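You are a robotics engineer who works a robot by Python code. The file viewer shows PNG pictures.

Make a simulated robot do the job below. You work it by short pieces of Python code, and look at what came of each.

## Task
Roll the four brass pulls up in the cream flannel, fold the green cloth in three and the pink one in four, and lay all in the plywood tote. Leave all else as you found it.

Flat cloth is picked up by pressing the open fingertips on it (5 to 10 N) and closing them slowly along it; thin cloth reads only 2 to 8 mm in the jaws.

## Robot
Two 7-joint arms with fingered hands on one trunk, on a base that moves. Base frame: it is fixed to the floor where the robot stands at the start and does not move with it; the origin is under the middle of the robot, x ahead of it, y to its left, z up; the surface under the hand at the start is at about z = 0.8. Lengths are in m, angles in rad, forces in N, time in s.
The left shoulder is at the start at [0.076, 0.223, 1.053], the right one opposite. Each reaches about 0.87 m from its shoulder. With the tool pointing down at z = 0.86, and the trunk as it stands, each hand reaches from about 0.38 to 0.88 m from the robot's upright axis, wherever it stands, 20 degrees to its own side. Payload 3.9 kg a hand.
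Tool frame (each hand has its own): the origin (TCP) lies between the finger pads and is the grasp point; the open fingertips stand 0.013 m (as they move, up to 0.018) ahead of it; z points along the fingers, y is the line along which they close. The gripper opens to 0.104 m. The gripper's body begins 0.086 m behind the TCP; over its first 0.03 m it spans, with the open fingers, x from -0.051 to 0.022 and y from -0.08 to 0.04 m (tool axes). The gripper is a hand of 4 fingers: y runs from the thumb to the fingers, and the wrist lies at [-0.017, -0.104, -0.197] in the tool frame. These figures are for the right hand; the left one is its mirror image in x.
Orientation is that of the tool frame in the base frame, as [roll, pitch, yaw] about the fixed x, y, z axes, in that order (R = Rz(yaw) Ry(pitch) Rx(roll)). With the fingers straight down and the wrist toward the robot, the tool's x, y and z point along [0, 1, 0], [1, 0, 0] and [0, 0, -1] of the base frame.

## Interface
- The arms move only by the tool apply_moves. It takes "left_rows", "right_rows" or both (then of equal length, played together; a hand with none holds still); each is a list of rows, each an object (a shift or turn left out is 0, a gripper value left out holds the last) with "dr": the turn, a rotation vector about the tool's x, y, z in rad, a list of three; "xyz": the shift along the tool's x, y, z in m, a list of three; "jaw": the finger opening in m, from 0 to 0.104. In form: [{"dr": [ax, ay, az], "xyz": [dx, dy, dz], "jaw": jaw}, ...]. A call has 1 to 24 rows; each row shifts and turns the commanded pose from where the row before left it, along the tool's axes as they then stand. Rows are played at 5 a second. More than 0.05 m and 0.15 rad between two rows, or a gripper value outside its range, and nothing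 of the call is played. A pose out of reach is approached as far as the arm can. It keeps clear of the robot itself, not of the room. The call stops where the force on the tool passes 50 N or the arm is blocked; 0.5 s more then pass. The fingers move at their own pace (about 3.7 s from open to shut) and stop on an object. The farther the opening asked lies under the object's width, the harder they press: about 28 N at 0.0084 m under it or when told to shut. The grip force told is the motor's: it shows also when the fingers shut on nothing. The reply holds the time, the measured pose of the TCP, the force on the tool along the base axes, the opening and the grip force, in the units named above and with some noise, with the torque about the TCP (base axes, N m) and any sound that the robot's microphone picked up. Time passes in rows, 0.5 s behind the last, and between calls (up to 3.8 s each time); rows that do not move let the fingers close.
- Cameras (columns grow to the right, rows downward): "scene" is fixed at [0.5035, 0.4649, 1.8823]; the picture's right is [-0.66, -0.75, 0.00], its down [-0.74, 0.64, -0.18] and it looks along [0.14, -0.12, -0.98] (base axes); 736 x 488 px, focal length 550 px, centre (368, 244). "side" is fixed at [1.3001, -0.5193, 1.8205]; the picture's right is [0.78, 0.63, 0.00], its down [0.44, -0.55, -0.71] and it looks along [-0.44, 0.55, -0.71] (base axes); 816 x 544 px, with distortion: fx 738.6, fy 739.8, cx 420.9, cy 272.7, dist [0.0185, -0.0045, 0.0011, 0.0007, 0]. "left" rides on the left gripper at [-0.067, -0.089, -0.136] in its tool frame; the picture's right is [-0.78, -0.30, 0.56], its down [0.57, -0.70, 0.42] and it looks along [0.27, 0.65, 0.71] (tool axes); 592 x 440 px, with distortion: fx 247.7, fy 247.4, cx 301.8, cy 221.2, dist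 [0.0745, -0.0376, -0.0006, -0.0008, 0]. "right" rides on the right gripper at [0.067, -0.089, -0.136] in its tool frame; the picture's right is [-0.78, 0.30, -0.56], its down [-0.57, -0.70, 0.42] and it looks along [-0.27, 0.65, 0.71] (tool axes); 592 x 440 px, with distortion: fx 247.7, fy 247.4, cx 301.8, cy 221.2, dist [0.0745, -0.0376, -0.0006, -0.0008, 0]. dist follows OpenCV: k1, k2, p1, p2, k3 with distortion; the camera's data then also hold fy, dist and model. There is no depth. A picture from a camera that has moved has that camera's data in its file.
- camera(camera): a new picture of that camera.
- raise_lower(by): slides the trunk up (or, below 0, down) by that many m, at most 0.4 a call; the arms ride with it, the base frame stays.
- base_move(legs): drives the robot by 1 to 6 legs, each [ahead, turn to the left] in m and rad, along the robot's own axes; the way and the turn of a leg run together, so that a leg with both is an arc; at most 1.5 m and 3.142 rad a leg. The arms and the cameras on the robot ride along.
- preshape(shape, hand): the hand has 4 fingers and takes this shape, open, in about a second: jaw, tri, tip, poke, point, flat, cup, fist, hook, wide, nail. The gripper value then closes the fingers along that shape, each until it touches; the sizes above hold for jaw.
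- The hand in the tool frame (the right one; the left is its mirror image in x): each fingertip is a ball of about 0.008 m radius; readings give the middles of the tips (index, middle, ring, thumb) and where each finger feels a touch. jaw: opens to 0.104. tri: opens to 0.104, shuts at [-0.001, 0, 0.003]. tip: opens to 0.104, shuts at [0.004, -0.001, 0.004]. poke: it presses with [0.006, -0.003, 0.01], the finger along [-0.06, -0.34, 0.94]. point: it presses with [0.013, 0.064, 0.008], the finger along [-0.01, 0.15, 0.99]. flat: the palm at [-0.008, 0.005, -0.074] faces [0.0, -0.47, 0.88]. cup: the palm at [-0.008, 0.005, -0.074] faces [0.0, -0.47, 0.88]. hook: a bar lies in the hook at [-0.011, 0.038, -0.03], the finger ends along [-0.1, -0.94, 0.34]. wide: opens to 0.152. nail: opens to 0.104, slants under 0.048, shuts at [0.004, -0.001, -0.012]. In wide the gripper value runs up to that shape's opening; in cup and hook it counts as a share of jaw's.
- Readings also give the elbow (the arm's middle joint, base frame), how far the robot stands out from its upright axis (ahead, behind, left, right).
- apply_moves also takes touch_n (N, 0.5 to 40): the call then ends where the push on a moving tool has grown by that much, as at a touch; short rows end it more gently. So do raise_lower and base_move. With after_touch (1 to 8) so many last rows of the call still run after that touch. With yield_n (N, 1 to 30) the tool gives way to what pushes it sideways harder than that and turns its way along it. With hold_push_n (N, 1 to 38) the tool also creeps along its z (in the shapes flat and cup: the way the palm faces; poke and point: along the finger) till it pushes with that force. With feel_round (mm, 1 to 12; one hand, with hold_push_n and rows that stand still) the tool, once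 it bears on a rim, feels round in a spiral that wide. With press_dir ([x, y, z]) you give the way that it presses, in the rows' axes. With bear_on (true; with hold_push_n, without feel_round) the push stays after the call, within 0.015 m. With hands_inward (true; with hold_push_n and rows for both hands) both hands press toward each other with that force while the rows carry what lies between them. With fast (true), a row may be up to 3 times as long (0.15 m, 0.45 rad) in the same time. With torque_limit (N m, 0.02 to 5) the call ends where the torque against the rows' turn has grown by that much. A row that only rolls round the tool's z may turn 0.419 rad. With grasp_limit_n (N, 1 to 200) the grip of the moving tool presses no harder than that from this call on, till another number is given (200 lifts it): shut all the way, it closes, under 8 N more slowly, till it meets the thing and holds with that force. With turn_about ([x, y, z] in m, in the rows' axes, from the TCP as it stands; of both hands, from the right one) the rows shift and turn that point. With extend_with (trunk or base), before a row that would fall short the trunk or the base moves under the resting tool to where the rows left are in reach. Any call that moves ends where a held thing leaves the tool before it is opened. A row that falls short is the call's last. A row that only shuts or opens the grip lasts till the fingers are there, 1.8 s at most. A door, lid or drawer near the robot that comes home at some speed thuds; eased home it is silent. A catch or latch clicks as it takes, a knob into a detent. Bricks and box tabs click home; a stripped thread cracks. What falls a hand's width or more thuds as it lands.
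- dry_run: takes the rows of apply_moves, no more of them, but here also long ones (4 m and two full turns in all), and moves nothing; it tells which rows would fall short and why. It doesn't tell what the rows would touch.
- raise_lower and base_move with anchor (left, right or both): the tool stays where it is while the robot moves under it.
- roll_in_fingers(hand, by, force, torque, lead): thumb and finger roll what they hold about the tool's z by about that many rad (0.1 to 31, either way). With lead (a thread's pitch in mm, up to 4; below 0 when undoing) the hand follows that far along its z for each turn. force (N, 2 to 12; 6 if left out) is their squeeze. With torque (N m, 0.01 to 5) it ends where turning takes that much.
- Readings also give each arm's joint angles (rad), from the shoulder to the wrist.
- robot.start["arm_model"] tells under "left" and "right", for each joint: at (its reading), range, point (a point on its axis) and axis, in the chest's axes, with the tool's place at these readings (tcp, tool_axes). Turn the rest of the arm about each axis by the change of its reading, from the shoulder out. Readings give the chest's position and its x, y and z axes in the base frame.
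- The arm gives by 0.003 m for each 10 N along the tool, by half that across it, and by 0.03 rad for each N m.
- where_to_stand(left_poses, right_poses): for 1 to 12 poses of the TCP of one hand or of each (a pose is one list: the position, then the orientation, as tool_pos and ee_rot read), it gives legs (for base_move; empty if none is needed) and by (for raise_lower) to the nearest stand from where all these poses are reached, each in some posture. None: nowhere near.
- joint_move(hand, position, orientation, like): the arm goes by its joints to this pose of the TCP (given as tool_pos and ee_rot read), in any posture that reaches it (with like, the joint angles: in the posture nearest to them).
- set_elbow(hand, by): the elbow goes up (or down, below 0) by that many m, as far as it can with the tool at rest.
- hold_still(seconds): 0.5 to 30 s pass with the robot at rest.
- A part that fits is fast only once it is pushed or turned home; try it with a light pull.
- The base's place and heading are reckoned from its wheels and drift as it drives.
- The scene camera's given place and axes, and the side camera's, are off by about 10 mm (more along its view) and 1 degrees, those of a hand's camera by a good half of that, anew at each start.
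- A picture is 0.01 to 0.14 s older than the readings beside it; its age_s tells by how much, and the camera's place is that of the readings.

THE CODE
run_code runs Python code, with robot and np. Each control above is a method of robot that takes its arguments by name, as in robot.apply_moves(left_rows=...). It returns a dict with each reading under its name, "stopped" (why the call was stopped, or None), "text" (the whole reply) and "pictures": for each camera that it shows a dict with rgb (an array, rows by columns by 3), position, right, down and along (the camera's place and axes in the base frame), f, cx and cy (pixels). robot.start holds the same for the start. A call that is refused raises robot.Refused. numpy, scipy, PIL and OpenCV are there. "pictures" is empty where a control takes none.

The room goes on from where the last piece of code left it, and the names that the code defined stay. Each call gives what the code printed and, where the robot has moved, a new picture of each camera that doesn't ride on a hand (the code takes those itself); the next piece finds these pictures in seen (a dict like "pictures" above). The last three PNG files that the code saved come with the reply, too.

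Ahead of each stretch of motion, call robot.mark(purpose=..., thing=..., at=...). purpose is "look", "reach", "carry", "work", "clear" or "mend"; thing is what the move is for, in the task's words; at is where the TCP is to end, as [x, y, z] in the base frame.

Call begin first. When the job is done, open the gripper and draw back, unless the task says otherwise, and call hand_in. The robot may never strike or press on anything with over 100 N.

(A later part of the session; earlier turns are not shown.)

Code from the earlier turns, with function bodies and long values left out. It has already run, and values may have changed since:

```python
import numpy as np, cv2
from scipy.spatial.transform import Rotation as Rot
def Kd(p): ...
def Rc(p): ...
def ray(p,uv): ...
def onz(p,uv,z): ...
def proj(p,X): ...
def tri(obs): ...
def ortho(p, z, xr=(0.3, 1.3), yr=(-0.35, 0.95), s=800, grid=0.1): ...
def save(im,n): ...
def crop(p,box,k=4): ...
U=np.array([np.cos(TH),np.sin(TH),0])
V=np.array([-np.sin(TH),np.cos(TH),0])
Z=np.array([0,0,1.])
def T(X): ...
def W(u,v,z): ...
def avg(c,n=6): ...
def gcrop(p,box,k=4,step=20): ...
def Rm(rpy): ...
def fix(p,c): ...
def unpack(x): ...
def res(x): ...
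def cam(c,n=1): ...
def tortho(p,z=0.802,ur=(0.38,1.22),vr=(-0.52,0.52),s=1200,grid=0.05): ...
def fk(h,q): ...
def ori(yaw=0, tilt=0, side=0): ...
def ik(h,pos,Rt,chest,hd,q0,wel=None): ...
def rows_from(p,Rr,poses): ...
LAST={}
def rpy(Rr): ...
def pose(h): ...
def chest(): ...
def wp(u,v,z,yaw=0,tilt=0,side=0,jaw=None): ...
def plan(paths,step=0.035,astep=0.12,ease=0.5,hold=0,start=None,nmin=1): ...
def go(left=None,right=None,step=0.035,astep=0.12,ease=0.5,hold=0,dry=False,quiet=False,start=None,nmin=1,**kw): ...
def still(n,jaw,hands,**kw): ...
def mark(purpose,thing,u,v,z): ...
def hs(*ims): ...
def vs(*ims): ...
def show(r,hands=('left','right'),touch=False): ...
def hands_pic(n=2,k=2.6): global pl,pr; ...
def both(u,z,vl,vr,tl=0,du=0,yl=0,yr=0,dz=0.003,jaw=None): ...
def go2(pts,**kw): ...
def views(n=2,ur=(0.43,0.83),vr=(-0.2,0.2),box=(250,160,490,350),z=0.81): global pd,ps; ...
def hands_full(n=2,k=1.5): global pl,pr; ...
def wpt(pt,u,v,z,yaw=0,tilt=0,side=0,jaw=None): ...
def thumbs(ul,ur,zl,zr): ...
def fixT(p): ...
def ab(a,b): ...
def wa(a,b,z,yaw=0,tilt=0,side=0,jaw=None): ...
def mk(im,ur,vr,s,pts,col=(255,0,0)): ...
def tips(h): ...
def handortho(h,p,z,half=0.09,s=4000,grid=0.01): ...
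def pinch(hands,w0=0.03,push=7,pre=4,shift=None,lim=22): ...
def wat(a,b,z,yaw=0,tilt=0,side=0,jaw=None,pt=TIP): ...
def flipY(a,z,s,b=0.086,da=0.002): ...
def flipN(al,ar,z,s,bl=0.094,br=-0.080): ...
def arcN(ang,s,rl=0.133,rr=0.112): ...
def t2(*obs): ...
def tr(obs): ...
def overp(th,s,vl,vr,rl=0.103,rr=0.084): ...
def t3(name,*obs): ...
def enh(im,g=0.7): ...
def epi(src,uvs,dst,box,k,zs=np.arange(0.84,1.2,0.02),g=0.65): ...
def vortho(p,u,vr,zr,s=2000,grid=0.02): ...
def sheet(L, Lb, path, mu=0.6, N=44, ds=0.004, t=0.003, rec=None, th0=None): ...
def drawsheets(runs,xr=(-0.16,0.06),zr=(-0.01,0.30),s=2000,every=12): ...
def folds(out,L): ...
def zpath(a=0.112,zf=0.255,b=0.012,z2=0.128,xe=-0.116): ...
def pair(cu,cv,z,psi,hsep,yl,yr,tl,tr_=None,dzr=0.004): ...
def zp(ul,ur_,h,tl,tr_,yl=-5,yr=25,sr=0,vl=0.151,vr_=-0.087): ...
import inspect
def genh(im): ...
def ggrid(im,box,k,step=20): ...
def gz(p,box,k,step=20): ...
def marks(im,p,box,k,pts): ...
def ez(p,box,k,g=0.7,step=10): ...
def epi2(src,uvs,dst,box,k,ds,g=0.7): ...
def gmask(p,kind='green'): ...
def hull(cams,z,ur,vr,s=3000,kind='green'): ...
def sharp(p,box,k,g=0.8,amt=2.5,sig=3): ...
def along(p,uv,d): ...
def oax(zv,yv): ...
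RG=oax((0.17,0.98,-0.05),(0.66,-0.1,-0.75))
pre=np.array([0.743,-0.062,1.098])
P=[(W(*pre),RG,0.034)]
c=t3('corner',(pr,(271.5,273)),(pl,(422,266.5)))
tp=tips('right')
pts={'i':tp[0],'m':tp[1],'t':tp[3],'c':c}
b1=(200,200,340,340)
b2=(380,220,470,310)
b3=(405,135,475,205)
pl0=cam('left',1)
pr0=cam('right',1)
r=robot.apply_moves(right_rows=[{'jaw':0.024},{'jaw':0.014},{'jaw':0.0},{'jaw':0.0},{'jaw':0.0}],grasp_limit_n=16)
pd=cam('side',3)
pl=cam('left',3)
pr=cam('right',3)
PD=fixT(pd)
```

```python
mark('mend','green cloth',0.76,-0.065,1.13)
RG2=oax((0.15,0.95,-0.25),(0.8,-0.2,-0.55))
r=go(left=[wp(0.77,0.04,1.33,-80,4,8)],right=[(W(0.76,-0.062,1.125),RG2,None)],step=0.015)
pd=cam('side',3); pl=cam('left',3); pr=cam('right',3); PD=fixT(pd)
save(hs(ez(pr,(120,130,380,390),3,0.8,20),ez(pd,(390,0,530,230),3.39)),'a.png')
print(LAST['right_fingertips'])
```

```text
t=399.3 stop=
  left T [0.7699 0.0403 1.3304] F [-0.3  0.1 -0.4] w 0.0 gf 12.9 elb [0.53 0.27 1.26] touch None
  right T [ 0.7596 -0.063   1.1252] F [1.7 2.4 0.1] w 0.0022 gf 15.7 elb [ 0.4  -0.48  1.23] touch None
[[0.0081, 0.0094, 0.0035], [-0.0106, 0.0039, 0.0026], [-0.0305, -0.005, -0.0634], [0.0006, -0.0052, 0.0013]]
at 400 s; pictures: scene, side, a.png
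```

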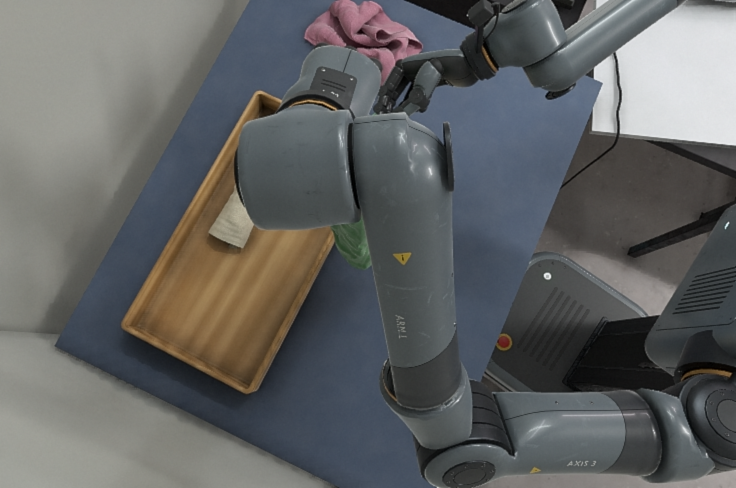

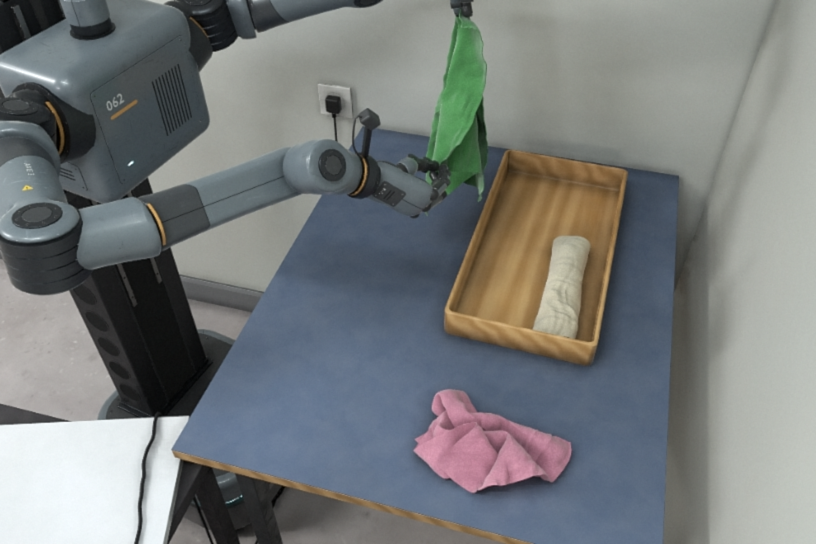

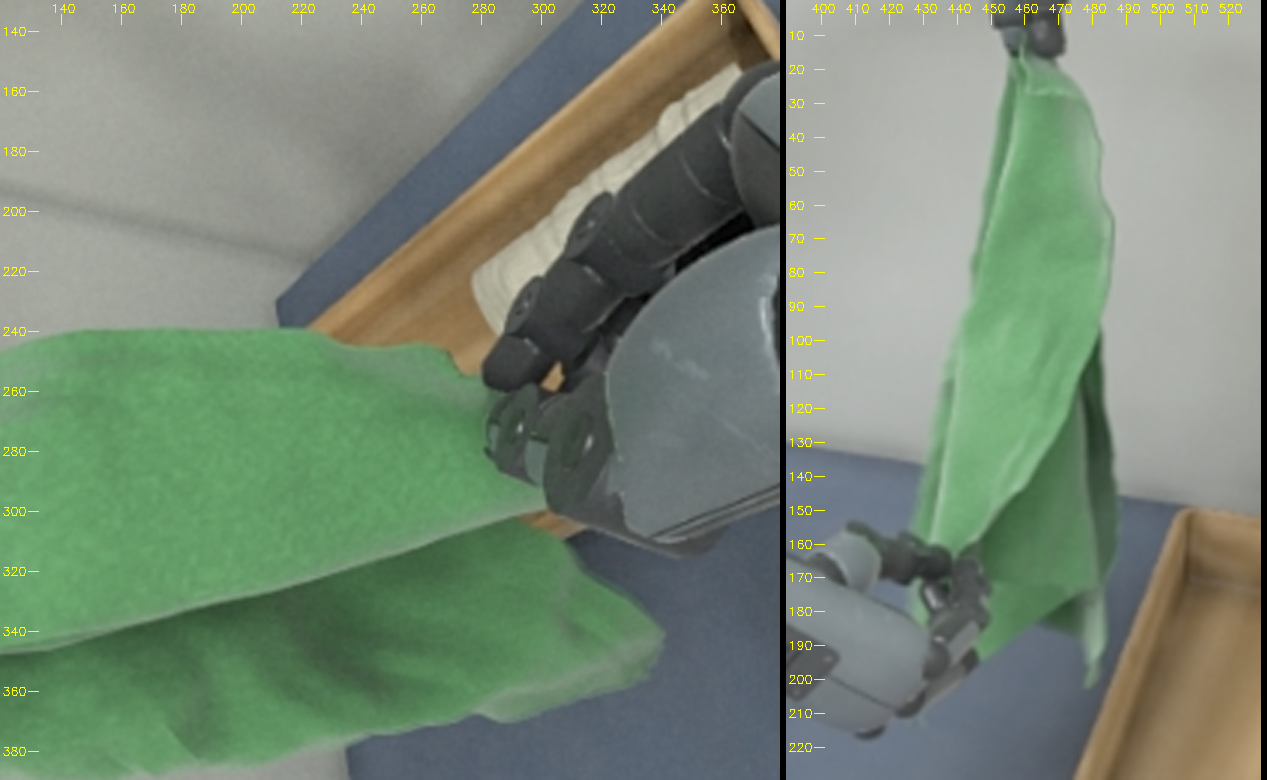

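```python
L=[];R=[]
from scipy.spatial.transform import Slerp
Rend=ori(12,8,22); sl=Slerp([0,1],Rot.from_matrix([RG2,Rend]))
for s in (0.25,0.5,0.75,1.0):
    a=np.radians(63.3*(1-s)); d=0.228
    lv=0.04+(0.149-0.04)*s; lz=1.33-0.04*s**2; lu=0.77+0.01*s
    L.append(wp(lu,lv,lz,-80+72*s,4,8-20*s))
    R.append((W(0.76+0.02*s,lv-d*np.cos(a),lz-d*np.sin(a)+0.004*s),sl(s).as_matrix(),None))
r=go(left=L,right=R,dry=True)
if 'every row' in r['text']:
    mark('mend','green cloth',0.78,0.149,1.29)
    r=go(left=L,right=R,step=0.02,astep=0.1)
```

```text
DRY 13 rows: every row is in reach
left fingertips at the last pose, as now bent (base frame): [[0.657, 0.431, 1.29], [0.651, 0.459, 1.344], [0.643, 0.478, 1.346], [0.661, 0.445, 1.287]]
right fingertips at the last pose, as now bent (base frame): [[0.753, 0.241, 1.294], [0.76, 0.224, 1.288], [0.771, 0.18, 1.341], [0.746, 0.227, 1.293]]
t=405.4 stop=
  left T [0.7802 0.1489 1.2893] F [ 0.5 -0.3  0.1] w 0.0 gf 13.3 elb [0.45 0.38 1.24] touch None
  right T [ 0.7801 -0.0786  1.2942] F [-0.1  0.7  0.1] w 0.0 gf 16.1 elb [ 0.41 -0.41  1.35] touch None
at 405 s; pictures: scene, side
```

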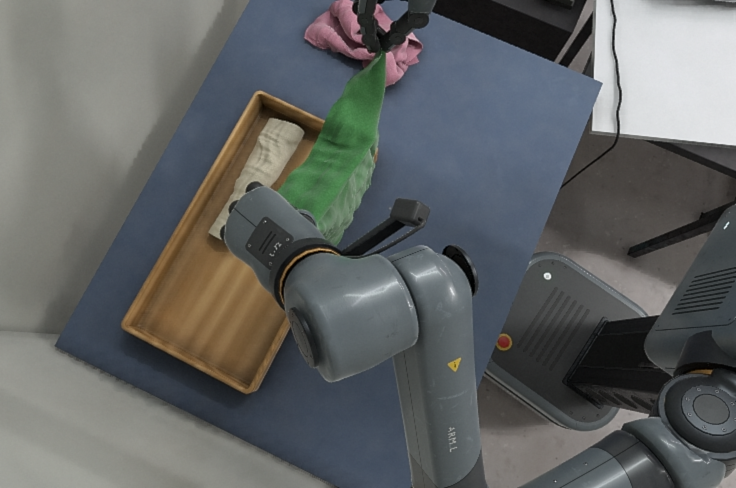

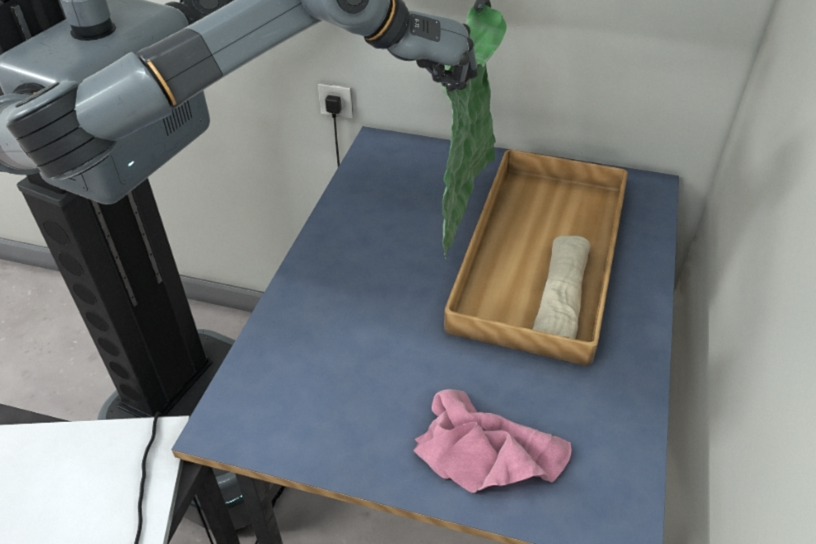

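```python
ps=cam('scene',3); pd=cam('side',4); pl=cam('left',4); pr=cam('right',4); PS,PD=fixT(ps),fixT(pd)
save(hs(ez(pl,(150,100,592,440),1.9,0.75,40),ez(pr,(0,100,442,440),1.9,0.75,40)),'a.png')
save(hs(sharp(pd,(400,0,540,300),3,amt=1.0),vortho(pl,0.78,(-0.15,0.22),(0.95,1.35),2250,0.05),vortho(pr,0.78,(-0.15,0.22),(0.95,1.35),2250,0.05)),'b.png')
```

```text
at 407 s; pictures: a.png
```

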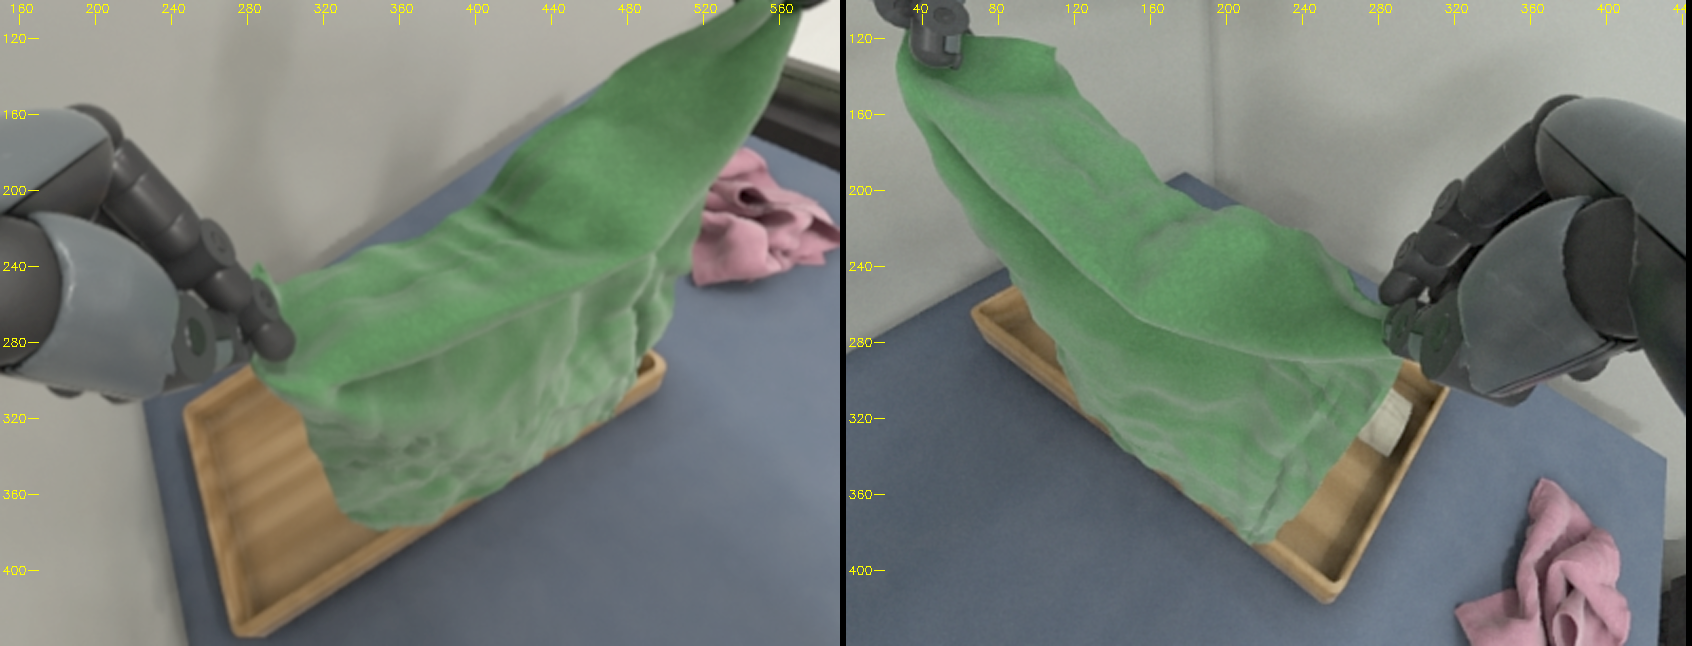

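```python
ps=cam('scene',3); pd=cam('side',4); pl=cam('left',4); pr=cam('right',4); PS,PD=fixT(ps),fixT(pd)
save(hs(sharp(pd,(410,0,530,280),3,amt=1.0),ez(ps,(250,30,410,260),3.65,0.8,20)),'a.png')
save(hs(vortho(pl,0.78,(-0.15,0.22),(0.85,1.35),1600,0.05),vortho(pr,0.78,(-0.15,0.22),(0.85,1.35),1600,0.05)),'b.png')
t3('TL corner',(pr,(110,124)),(pl,(285,238)))
print(tips('left'),tips('right'))
```

```text
TL corner [0.8138 0.1393 1.2858] [0.0008 0.0008]
[[0.771  0.1444 1.2898]
 [0.7791 0.1723 1.3435]
 [0.7786 0.1929 1.3449]
 [0.7821 0.1552 1.2871]] [[ 0.7862 -0.0683  1.2945]
 [ 0.7856 -0.0868  1.288 ]
 [ 0.7799 -0.132   1.3403]
 [ 0.7759 -0.0783  1.2934]]
at 407 s; pictures: a.png, b.png
```

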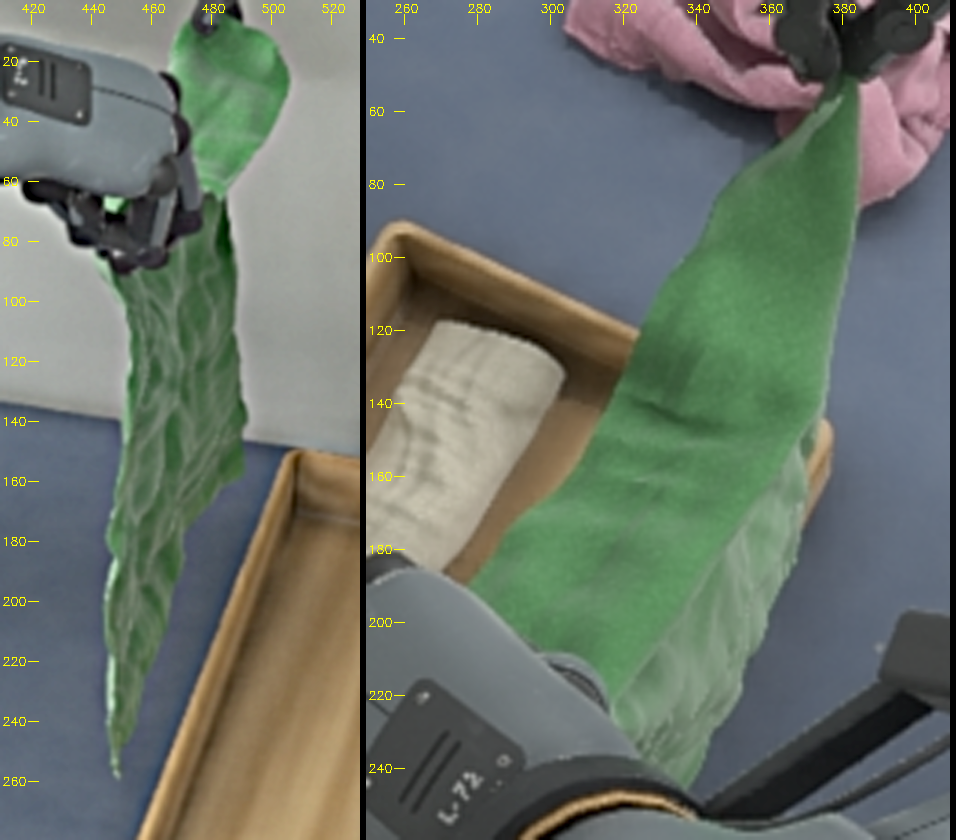

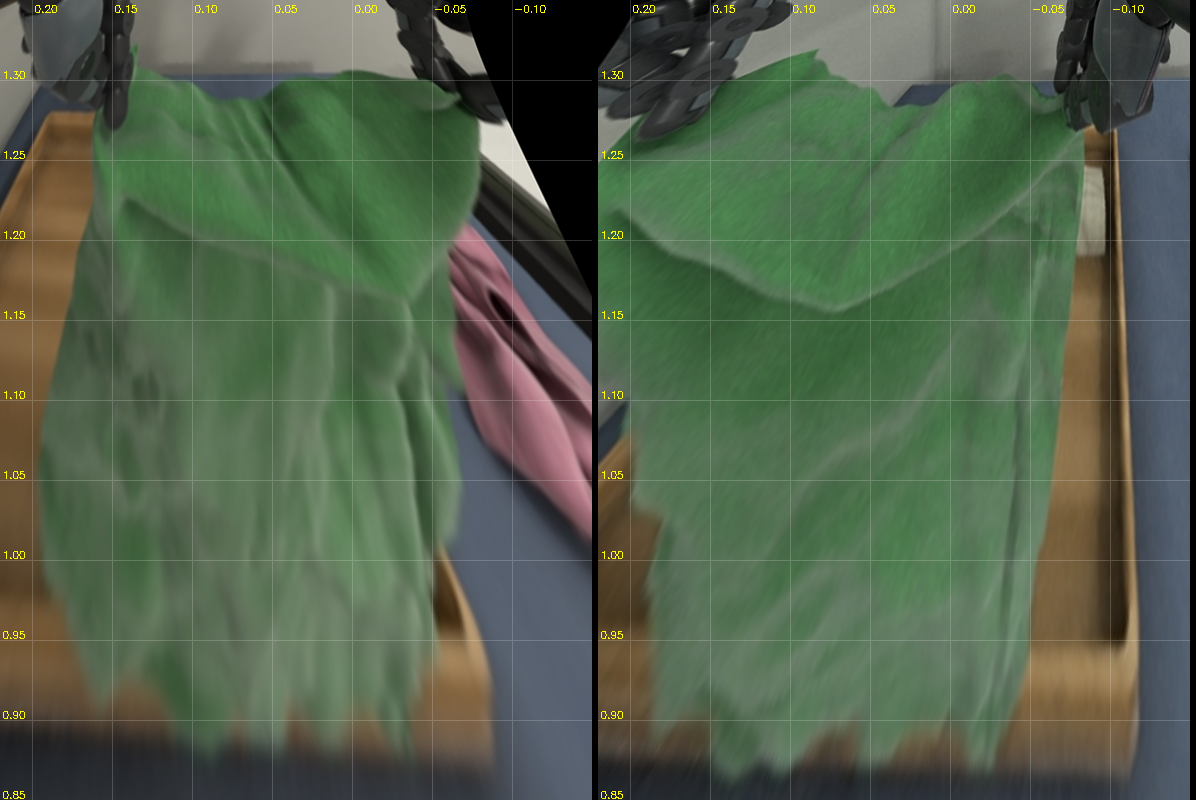

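```python
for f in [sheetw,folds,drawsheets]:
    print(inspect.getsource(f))
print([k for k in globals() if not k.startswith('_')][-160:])
print(LAST['trunk travel left (down, up)'],LAST['chest position'],LAST['stands out'])
```

```text
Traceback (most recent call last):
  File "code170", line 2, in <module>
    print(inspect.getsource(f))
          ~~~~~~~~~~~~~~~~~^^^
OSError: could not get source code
at 407 s; pictures: none, as the robot has not moved
```

```python
import time
Lp=0.367; runs=[]
def pathA(x1,h1,x2,h2,x3,h3,x0=0.012):
    return [(x0,Lp+0.002),(x0+0.012,Lp-0.004),(x0+0.03,Lp-0.018),(x1-0.01,h1+0.02),(x1,h1),(x1-0.012,h1-0.02),(x2+0.012,h2+0.02),(x2,h2),(x2+0.012,h2-0.02),(x3-0.02,h3+0.02),(x3,h3)]
def fo(out,L,Lt=0.405):
    x,z=out[-1]; N=len(x)-1; d=np.sign(np.diff(x)); k=[i+1 for i in range(N-1) if d[i]*d[i+1]<0]
    return 'edge %.3f hand %.3f '%(x[-1],x[0])+' '.join('fold s=%.3f x=%.3f'%((1-i/N)*L,x[i]) for i in k[::-1])+' zmax %.3f'%z.max()
for Lb in (0.016,0.024):
    for prm in [(0.135,0.225,0.0,0.095,0.10,0.018),(0.135,0.21,0.0,0.085,0.10,0.018)]:
        t0=time.time(); o=sheetw(Lp,Lb,pathA(*prm),0.0,0.14,N=48); runs.append(o); print(Lb,prm,fo(o,Lp),round(time.time()-t0,1))
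save(drawsheets(runs,xr=(-0.02,0.16),zr=(-0.01,0.38),s=2000,every=14),'a.png')
```

```text
0.016 (0.135, 0.225, 0.0, 0.095, 0.1, 0.018) edge 0.009 hand 0.100 fold s=0.138 x=0.140 fold s=0.275 x=0.015 zmax 0.018 1.7
0.016 (0.135, 0.21, 0.0, 0.085, 0.1, 0.018) edge 0.009 hand 0.100 fold s=0.138 x=0.140 fold s=0.275 x=0.015 zmax 0.018 1.7
0.024 (0.135, 0.225, 0.0, 0.095, 0.1, 0.018) edge 0.009 hand 0.100 fold s=0.138 x=0.141 fold s=0.275 x=0.019 zmax 0.024 1.5
0.024 (0.135, 0.21, 0.0, 0.085, 0.1, 0.018) edge 0.009 hand 0.100 fold s=0.138 x=0.141 fold s=0.275 x=0.019 zmax 0.024 1.5
at 407 s; pictures: a.png
```

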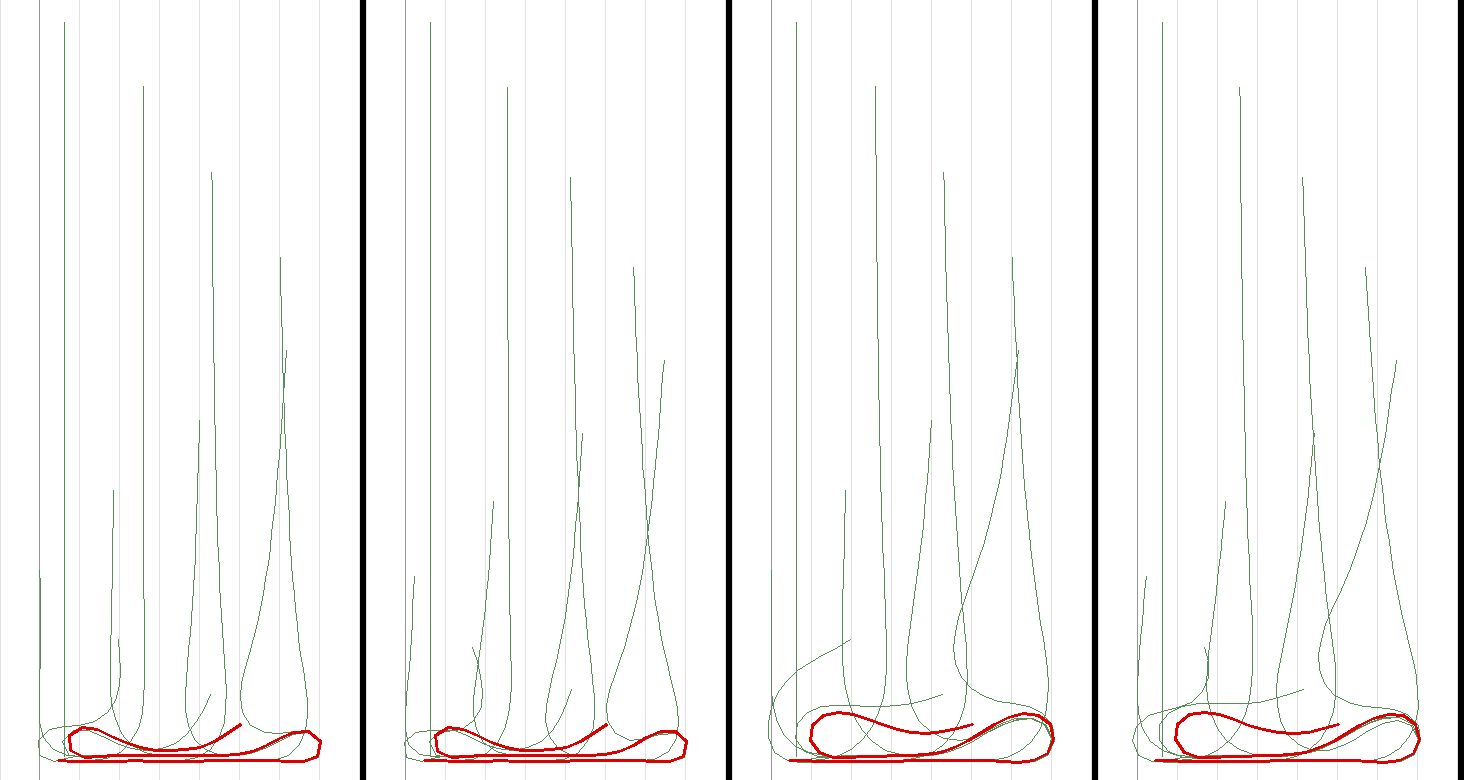

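```python
def zq(u,h,du=0.0,dh=0.028,tl=5,tr_=14,sl_=0,sr=8,yl=0,yr=8,vl=0.157,vr_=-0.084):
    return (wp(u,vl,0.806+h,yl,tl,sl_),wp(u+du,vr_,0.810+h+dh,yr,tr_,sr))
P=[zq(0.80,0.462,sl_=-6,sr=16,tr_=10,yl=-4,vl=0.154,vr_=-0.082,dh=0.02),zq(0.835,0.452,sr=12)]
r=go2(P,dry=True)
if 'every row' in r['text']:
    mark('carry','green cloth',0.835,0.157,1.258)
    r=go2(P,step=0.012)
```

```text
DRY 3 rows: every row is in reach
left fingertips at the last pose, as now bent (base frame): [[0.704, 0.458, 1.258], [0.699, 0.475, 1.316], [0.689, 0.491, 1.322], [0.708, 0.474, 1.258]]
right fingertips at the last pose, as now bent (base frame): [[0.807, 0.256, 1.289], [0.812, 0.238, 1.286], [0.809, 0.199, 1.343], [0.799, 0.244, 1.288]]
t=408.9 stop=
  left T [0.8346 0.1566 1.2581] F [0. 0. 0.] w 0.0 gf 13.2 elb [0.48 0.35 1.24] touch None
  right T [ 0.8357 -0.0838  1.2898] F [0.4 1.3 0.5] w 0.0 gf 15.8 elb [ 0.43 -0.37  1.35] touch None
at 409 s; pictures: scene, side
```

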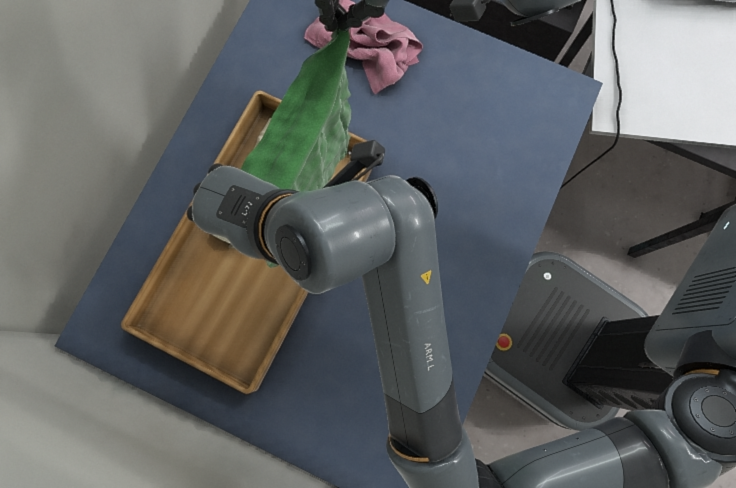

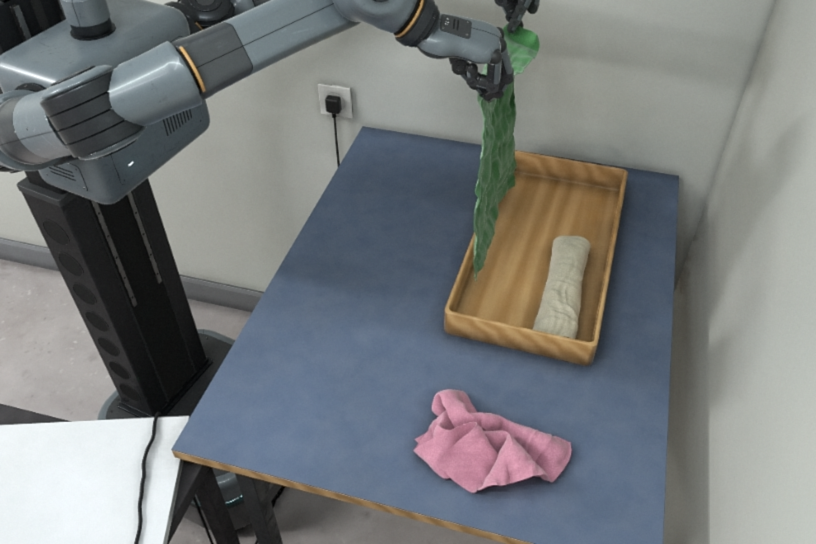

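```python
ps=cam('scene',3); pd=cam('side',4); pl=cam('left',4); pr=cam('right',4); PS,PD=fixT(ps),fixT(pd)
save(hs(ez(pl,(150,100,592,440),1.9,0.75,40),ez(pr,(0,100,442,440),1.9,0.75,40)),'a.png')
save(hs(sharp(pd,(430,0,570,320),2.8,amt=1.0),ez(ps,(210,10,410,290),3.2,0.8,20)),'b.png')
```

```text
at 411 s; pictures: a.png, b.png
```

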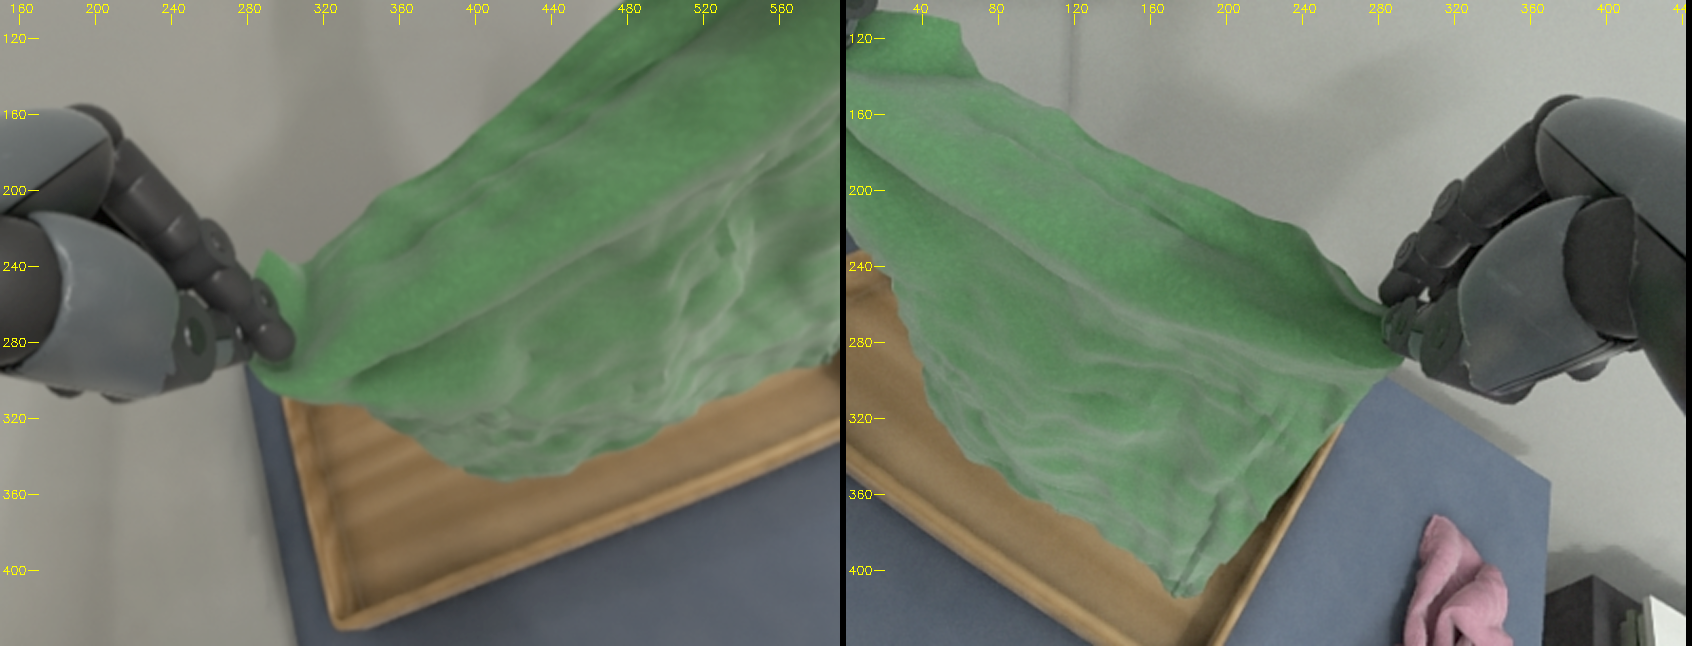

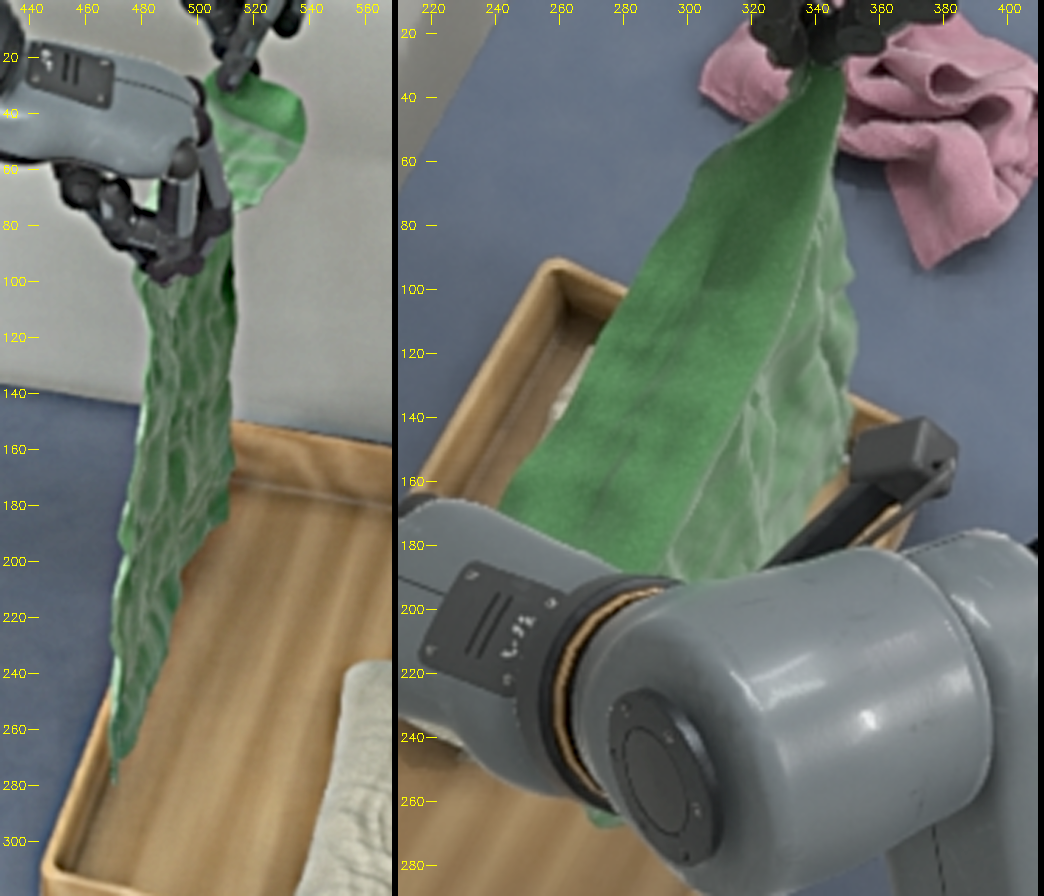

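```python
ps=cam('scene',3); pd=cam('side',4); pl=cam('left',4); pr=cam('right',4); PS,PD=fixT(ps),fixT(pd)
ds=np.arange(0.44,0.66,0.02)
def epz(src,uvs,dst,box,k,vs_):
    im=enh(crop(dst,box,k),0.75).copy(); cols=[(255,0,0),(255,255,0),(0,255,255),(255,0,255),(255,255,255),(0,0,255),(0,0,0)]
    for j,uv in enumerate(uvs):
        o=np.array(src['position']); d=ray(src,uv); P=np.array([o+d*((v-o@V)/(d@V)) for v in vs_]); q=(proj(dst,P)-np.array(box[:2])+0.5)*k
        for i in range(len(vs_)-1): cv2.line(im,tuple(q[i].astype(int).tolist()),tuple(q[i+1].astype(int).tolist()),cols[j%7],1)
        for i in range(len(vs_)):
            cv2.circle(im,tuple(q[i].astype(int).tolist()),2,cols[j%7],-1); cv2.putText(im,'%.2f'%vs_[i],tuple((q[i].astype(int)+3).tolist()),0,0.35,cols[j%7],1)
    return im
uvs=[(470,279),(478,260),(488,230),(495,203),(511,185),(513,165)]
vv=np.arange(-0.12,0.25,0.04)
save(hs(epz(PD,uvs,pr,(10,240,230,430),4,vv),epz(PD,uvs,pl,(350,250,592,380),3.5,vv)),'a.png')
def onv(p,uv,v):
    o=np.array(p['position']); d=ray(p,uv); return T(o+d*((v-o@V)/(d@V)))
print(onv(PD,(470,279),-0.07),onv(PD,(470,279),-0.09),onv(PD,(511,185),0.17),onv(PD,(511,185),0.19))
t3('BR',(PD,(470,279)),(PS,(350,152)))
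```

```text
[ 0.8296 -0.07    0.8991] [ 0.8333 -0.09    0.9195] [0.8528 0.17   0.9329] [0.8502 0.19   0.9173]
BR [ 0.8314 -0.073   0.9026] [0.0012 0.0012]
at 411 s; pictures: a.png
```

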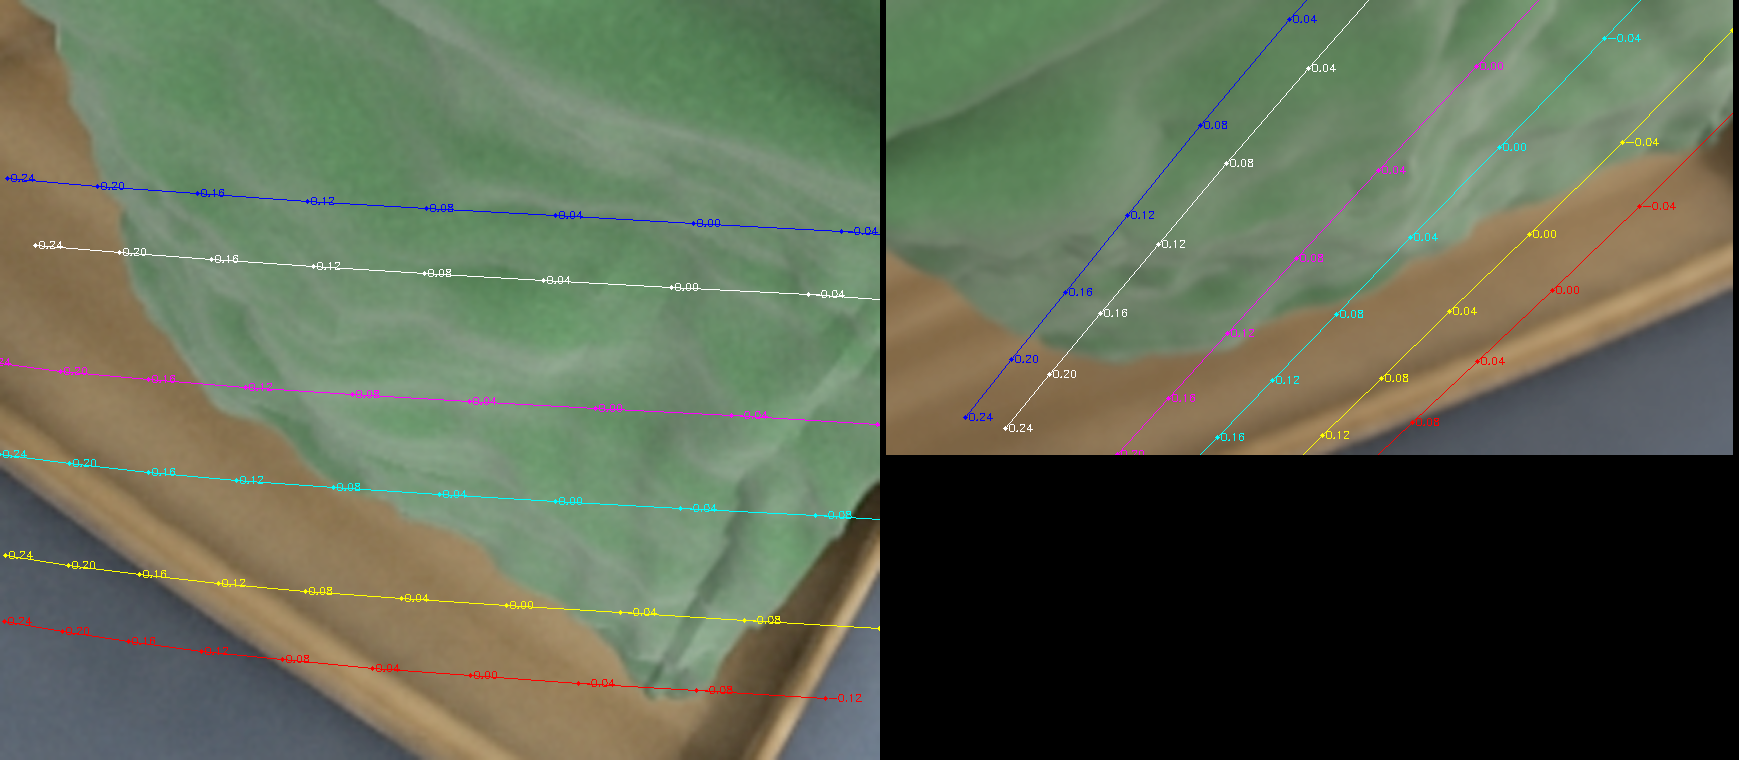

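```python
mark('work','green cloth',0.94,0.155,1.03)
r=show(robot.raise_lower(by=-0.075))
D=0.038
def zq(x,h,du=0.0,dh=D,tl=5,tr_=14,sl_=0,sr=8,yl=0,yr=8,vl=0.155,vr_=-0.086):
    return (wp(0.81+x,vl,0.806+h,yl,tl,sl_),wp(0.81+x+du,vr_,0.810+h+dh,yr,tr_,sr))
P=[zq(0.006,0.354,du=0.008,sr=12),zq(0.02,0.340,du=0.008,sr=12),zq(0.042,0.325,du=0.006,sr=11),zq(0.08,0.283,du=0.003,tr_=18,sr=10),zq(0.122,0.236,tr_=22,tl=8)]
r=go2(P,dry=True)
if 'every row' in r['text']:
    r=go2(P,step=0.011)
    ps=cam('scene',3); pd=cam('side',4); pl=cam('left',4); pr=cam('right',4); PS,PD=fixT(ps),fixT(pd)
    save(hs(ez(pl,(150,100,592,440),1.9,0.75,40),ez(pr,(0,100,442,440),1.9,0.75,40)),'a.png')
    save(hs(tortho(PS,0.81,(0.76,1.08),(-0.16,0.24),2000,0.02),tortho(pr,0.812,(0.76,1.08),(-0.16,0.24),2000,0.02)),'b.png')
```

```text
t=412.0 stop=
  left T [0.8339 0.1565 1.1841] F [ 0.1 -0.  -0.2] w 0.0 gf 13.1 elb [0.48 0.35 1.17] touch None
  right T [ 0.835  -0.0837  1.2156] F [-0.2  1.   0.2] w 0.0 gf 16.5 elb [ 0.43 -0.37  1.28] touch None
DRY 7 rows: every row is in reach
left fingertips at the last pose, as now bent (base frame): [[0.795, 0.494, 1.04], [0.787, 0.51, 1.098], [0.777, 0.526, 1.104], [0.799, 0.509, 1.04]]
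right fingertips at the last pose, as now bent (base frame): [[0.898, 0.291, 1.083], [0.903, 0.273, 1.081], [0.89, 0.233, 1.136], [0.89, 0.279, 1.081]]
t=417.5 stop=
  left T [0.932  0.1565 1.0402] F [-0.  -0.1  0.1] w 0.0 gf 13.5 elb [0.5  0.32 1.11] touch None
  right T [ 0.9324 -0.0868  1.083 ] F [-0.2  1.6  0.6] w 0.0 gf 15.3 elb [ 0.47 -0.33  1.21] touch None
at 418 s; pictures: scene, side, a.png, b.png
```

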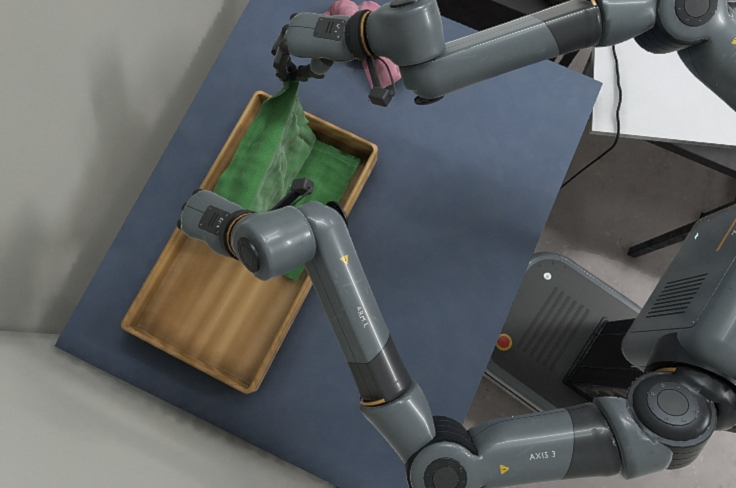

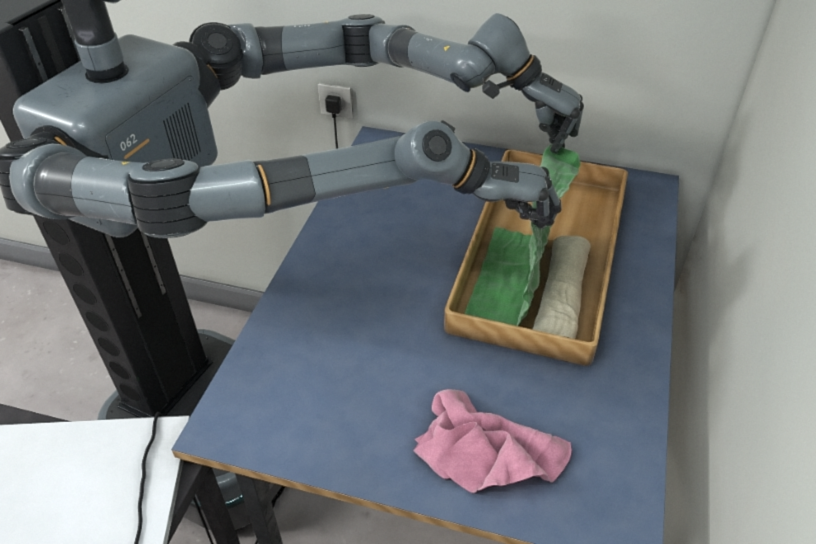

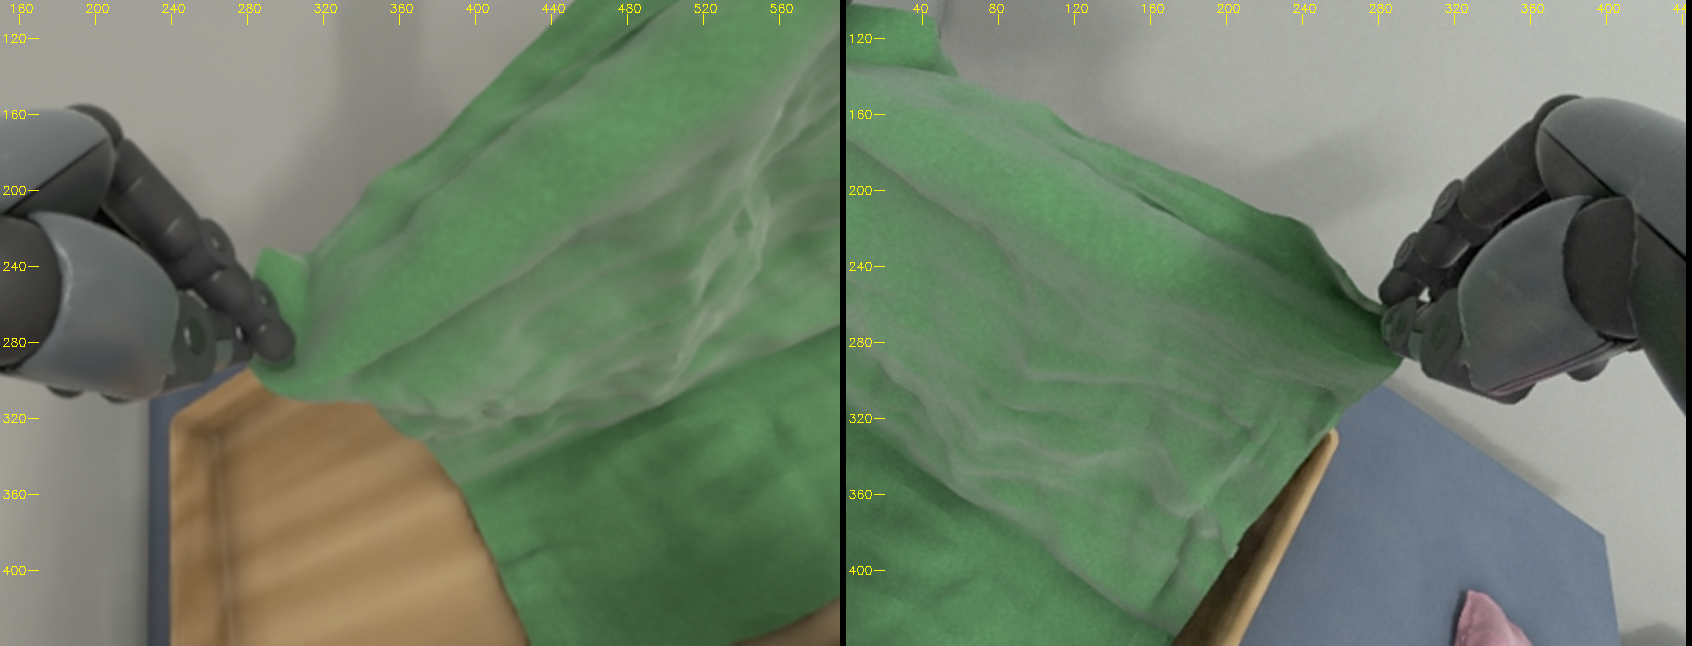

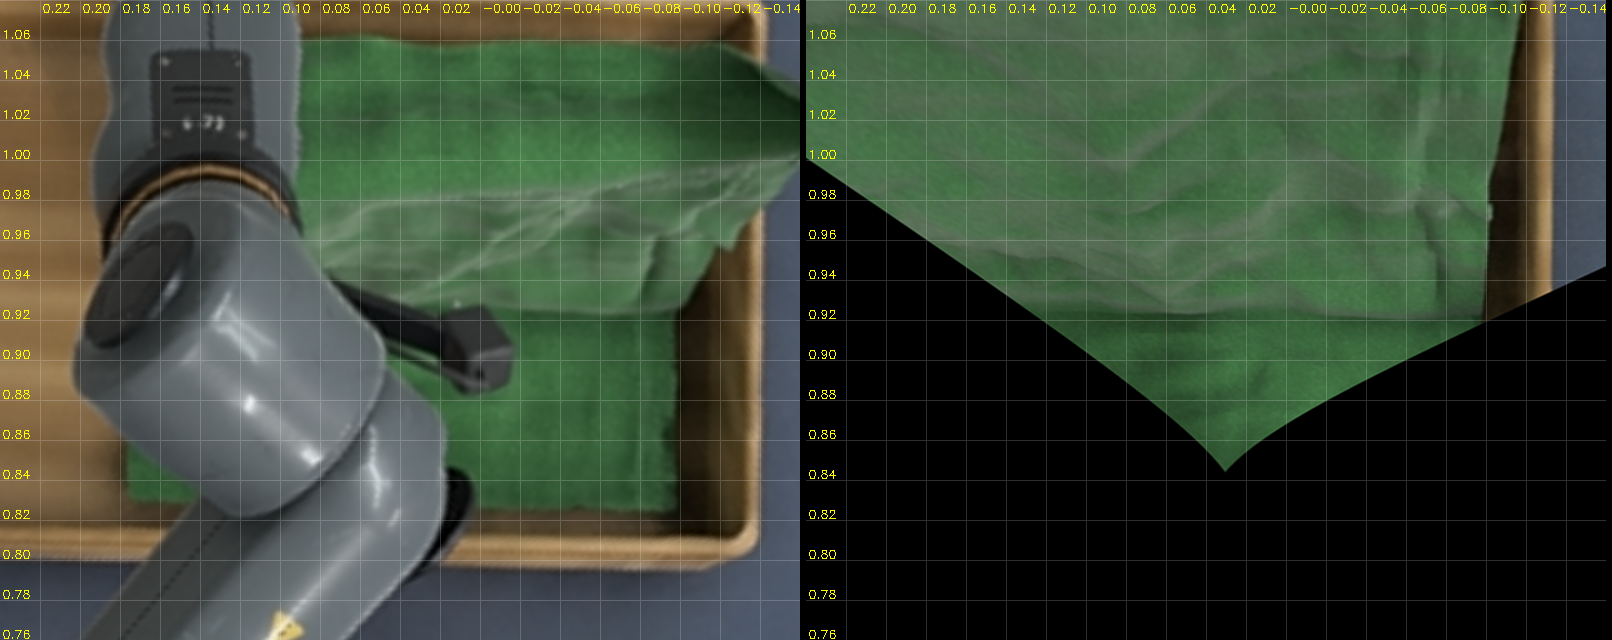

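```python
Lp=0.348; runs=[]
def pathB(x1,h1,x2,h2,x3,h3):
    return [(0.02,Lp+0.002),(0.028,0.340),(0.046,0.325),(0.08,0.283),(0.122,0.236),(x1-0.003,h1+0.01),(x1,h1),(x1-0.012,h1-0.018),(x2+0.012,h2+0.02),(x2,h2),(x2+0.012,h2-0.018),(x3-0.022,h3+0.016),(x3,h3)]
for Lb in (0.014,0.02):
    for prm in [(0.14,0.208,0.012,0.082,0.095,0.018),(0.13,0.21,0.02,0.085,0.095,0.018)]:
        o=sheetw(Lp,Lb,pathB(*prm),0.0,0.15,N=58); runs.append(o); print(Lb,prm,fo(o,Lp))
save(drawsheets(runs,xr=(-0.02,0.17),zr=(-0.01,0.30),s=2000,every=12),'a.png')
```

```text
0.014 (0.14, 0.208, 0.012, 0.082, 0.095, 0.018) edge 0.018 hand 0.095 fold s=0.138 x=0.150 fold s=0.270 x=0.025 zmax 0.018
0.014 (0.13, 0.21, 0.02, 0.085, 0.095, 0.018) edge 0.018 hand 0.095 fold s=0.132 x=0.148 fold s=0.270 x=0.024 zmax 0.018
0.02 (0.14, 0.208, 0.012, 0.082, 0.095, 0.018) edge 0.018 hand 0.095 fold s=0.138 x=0.150 fold s=0.270 x=0.027 zmax 0.021
0.02 (0.13, 0.21, 0.02, 0.085, 0.095, 0.018) edge 0.019 hand 0.095 fold s=0.132 x=0.148 fold s=0.270 x=0.025 zmax 0.020
at 418 s; pictures: a.png
```

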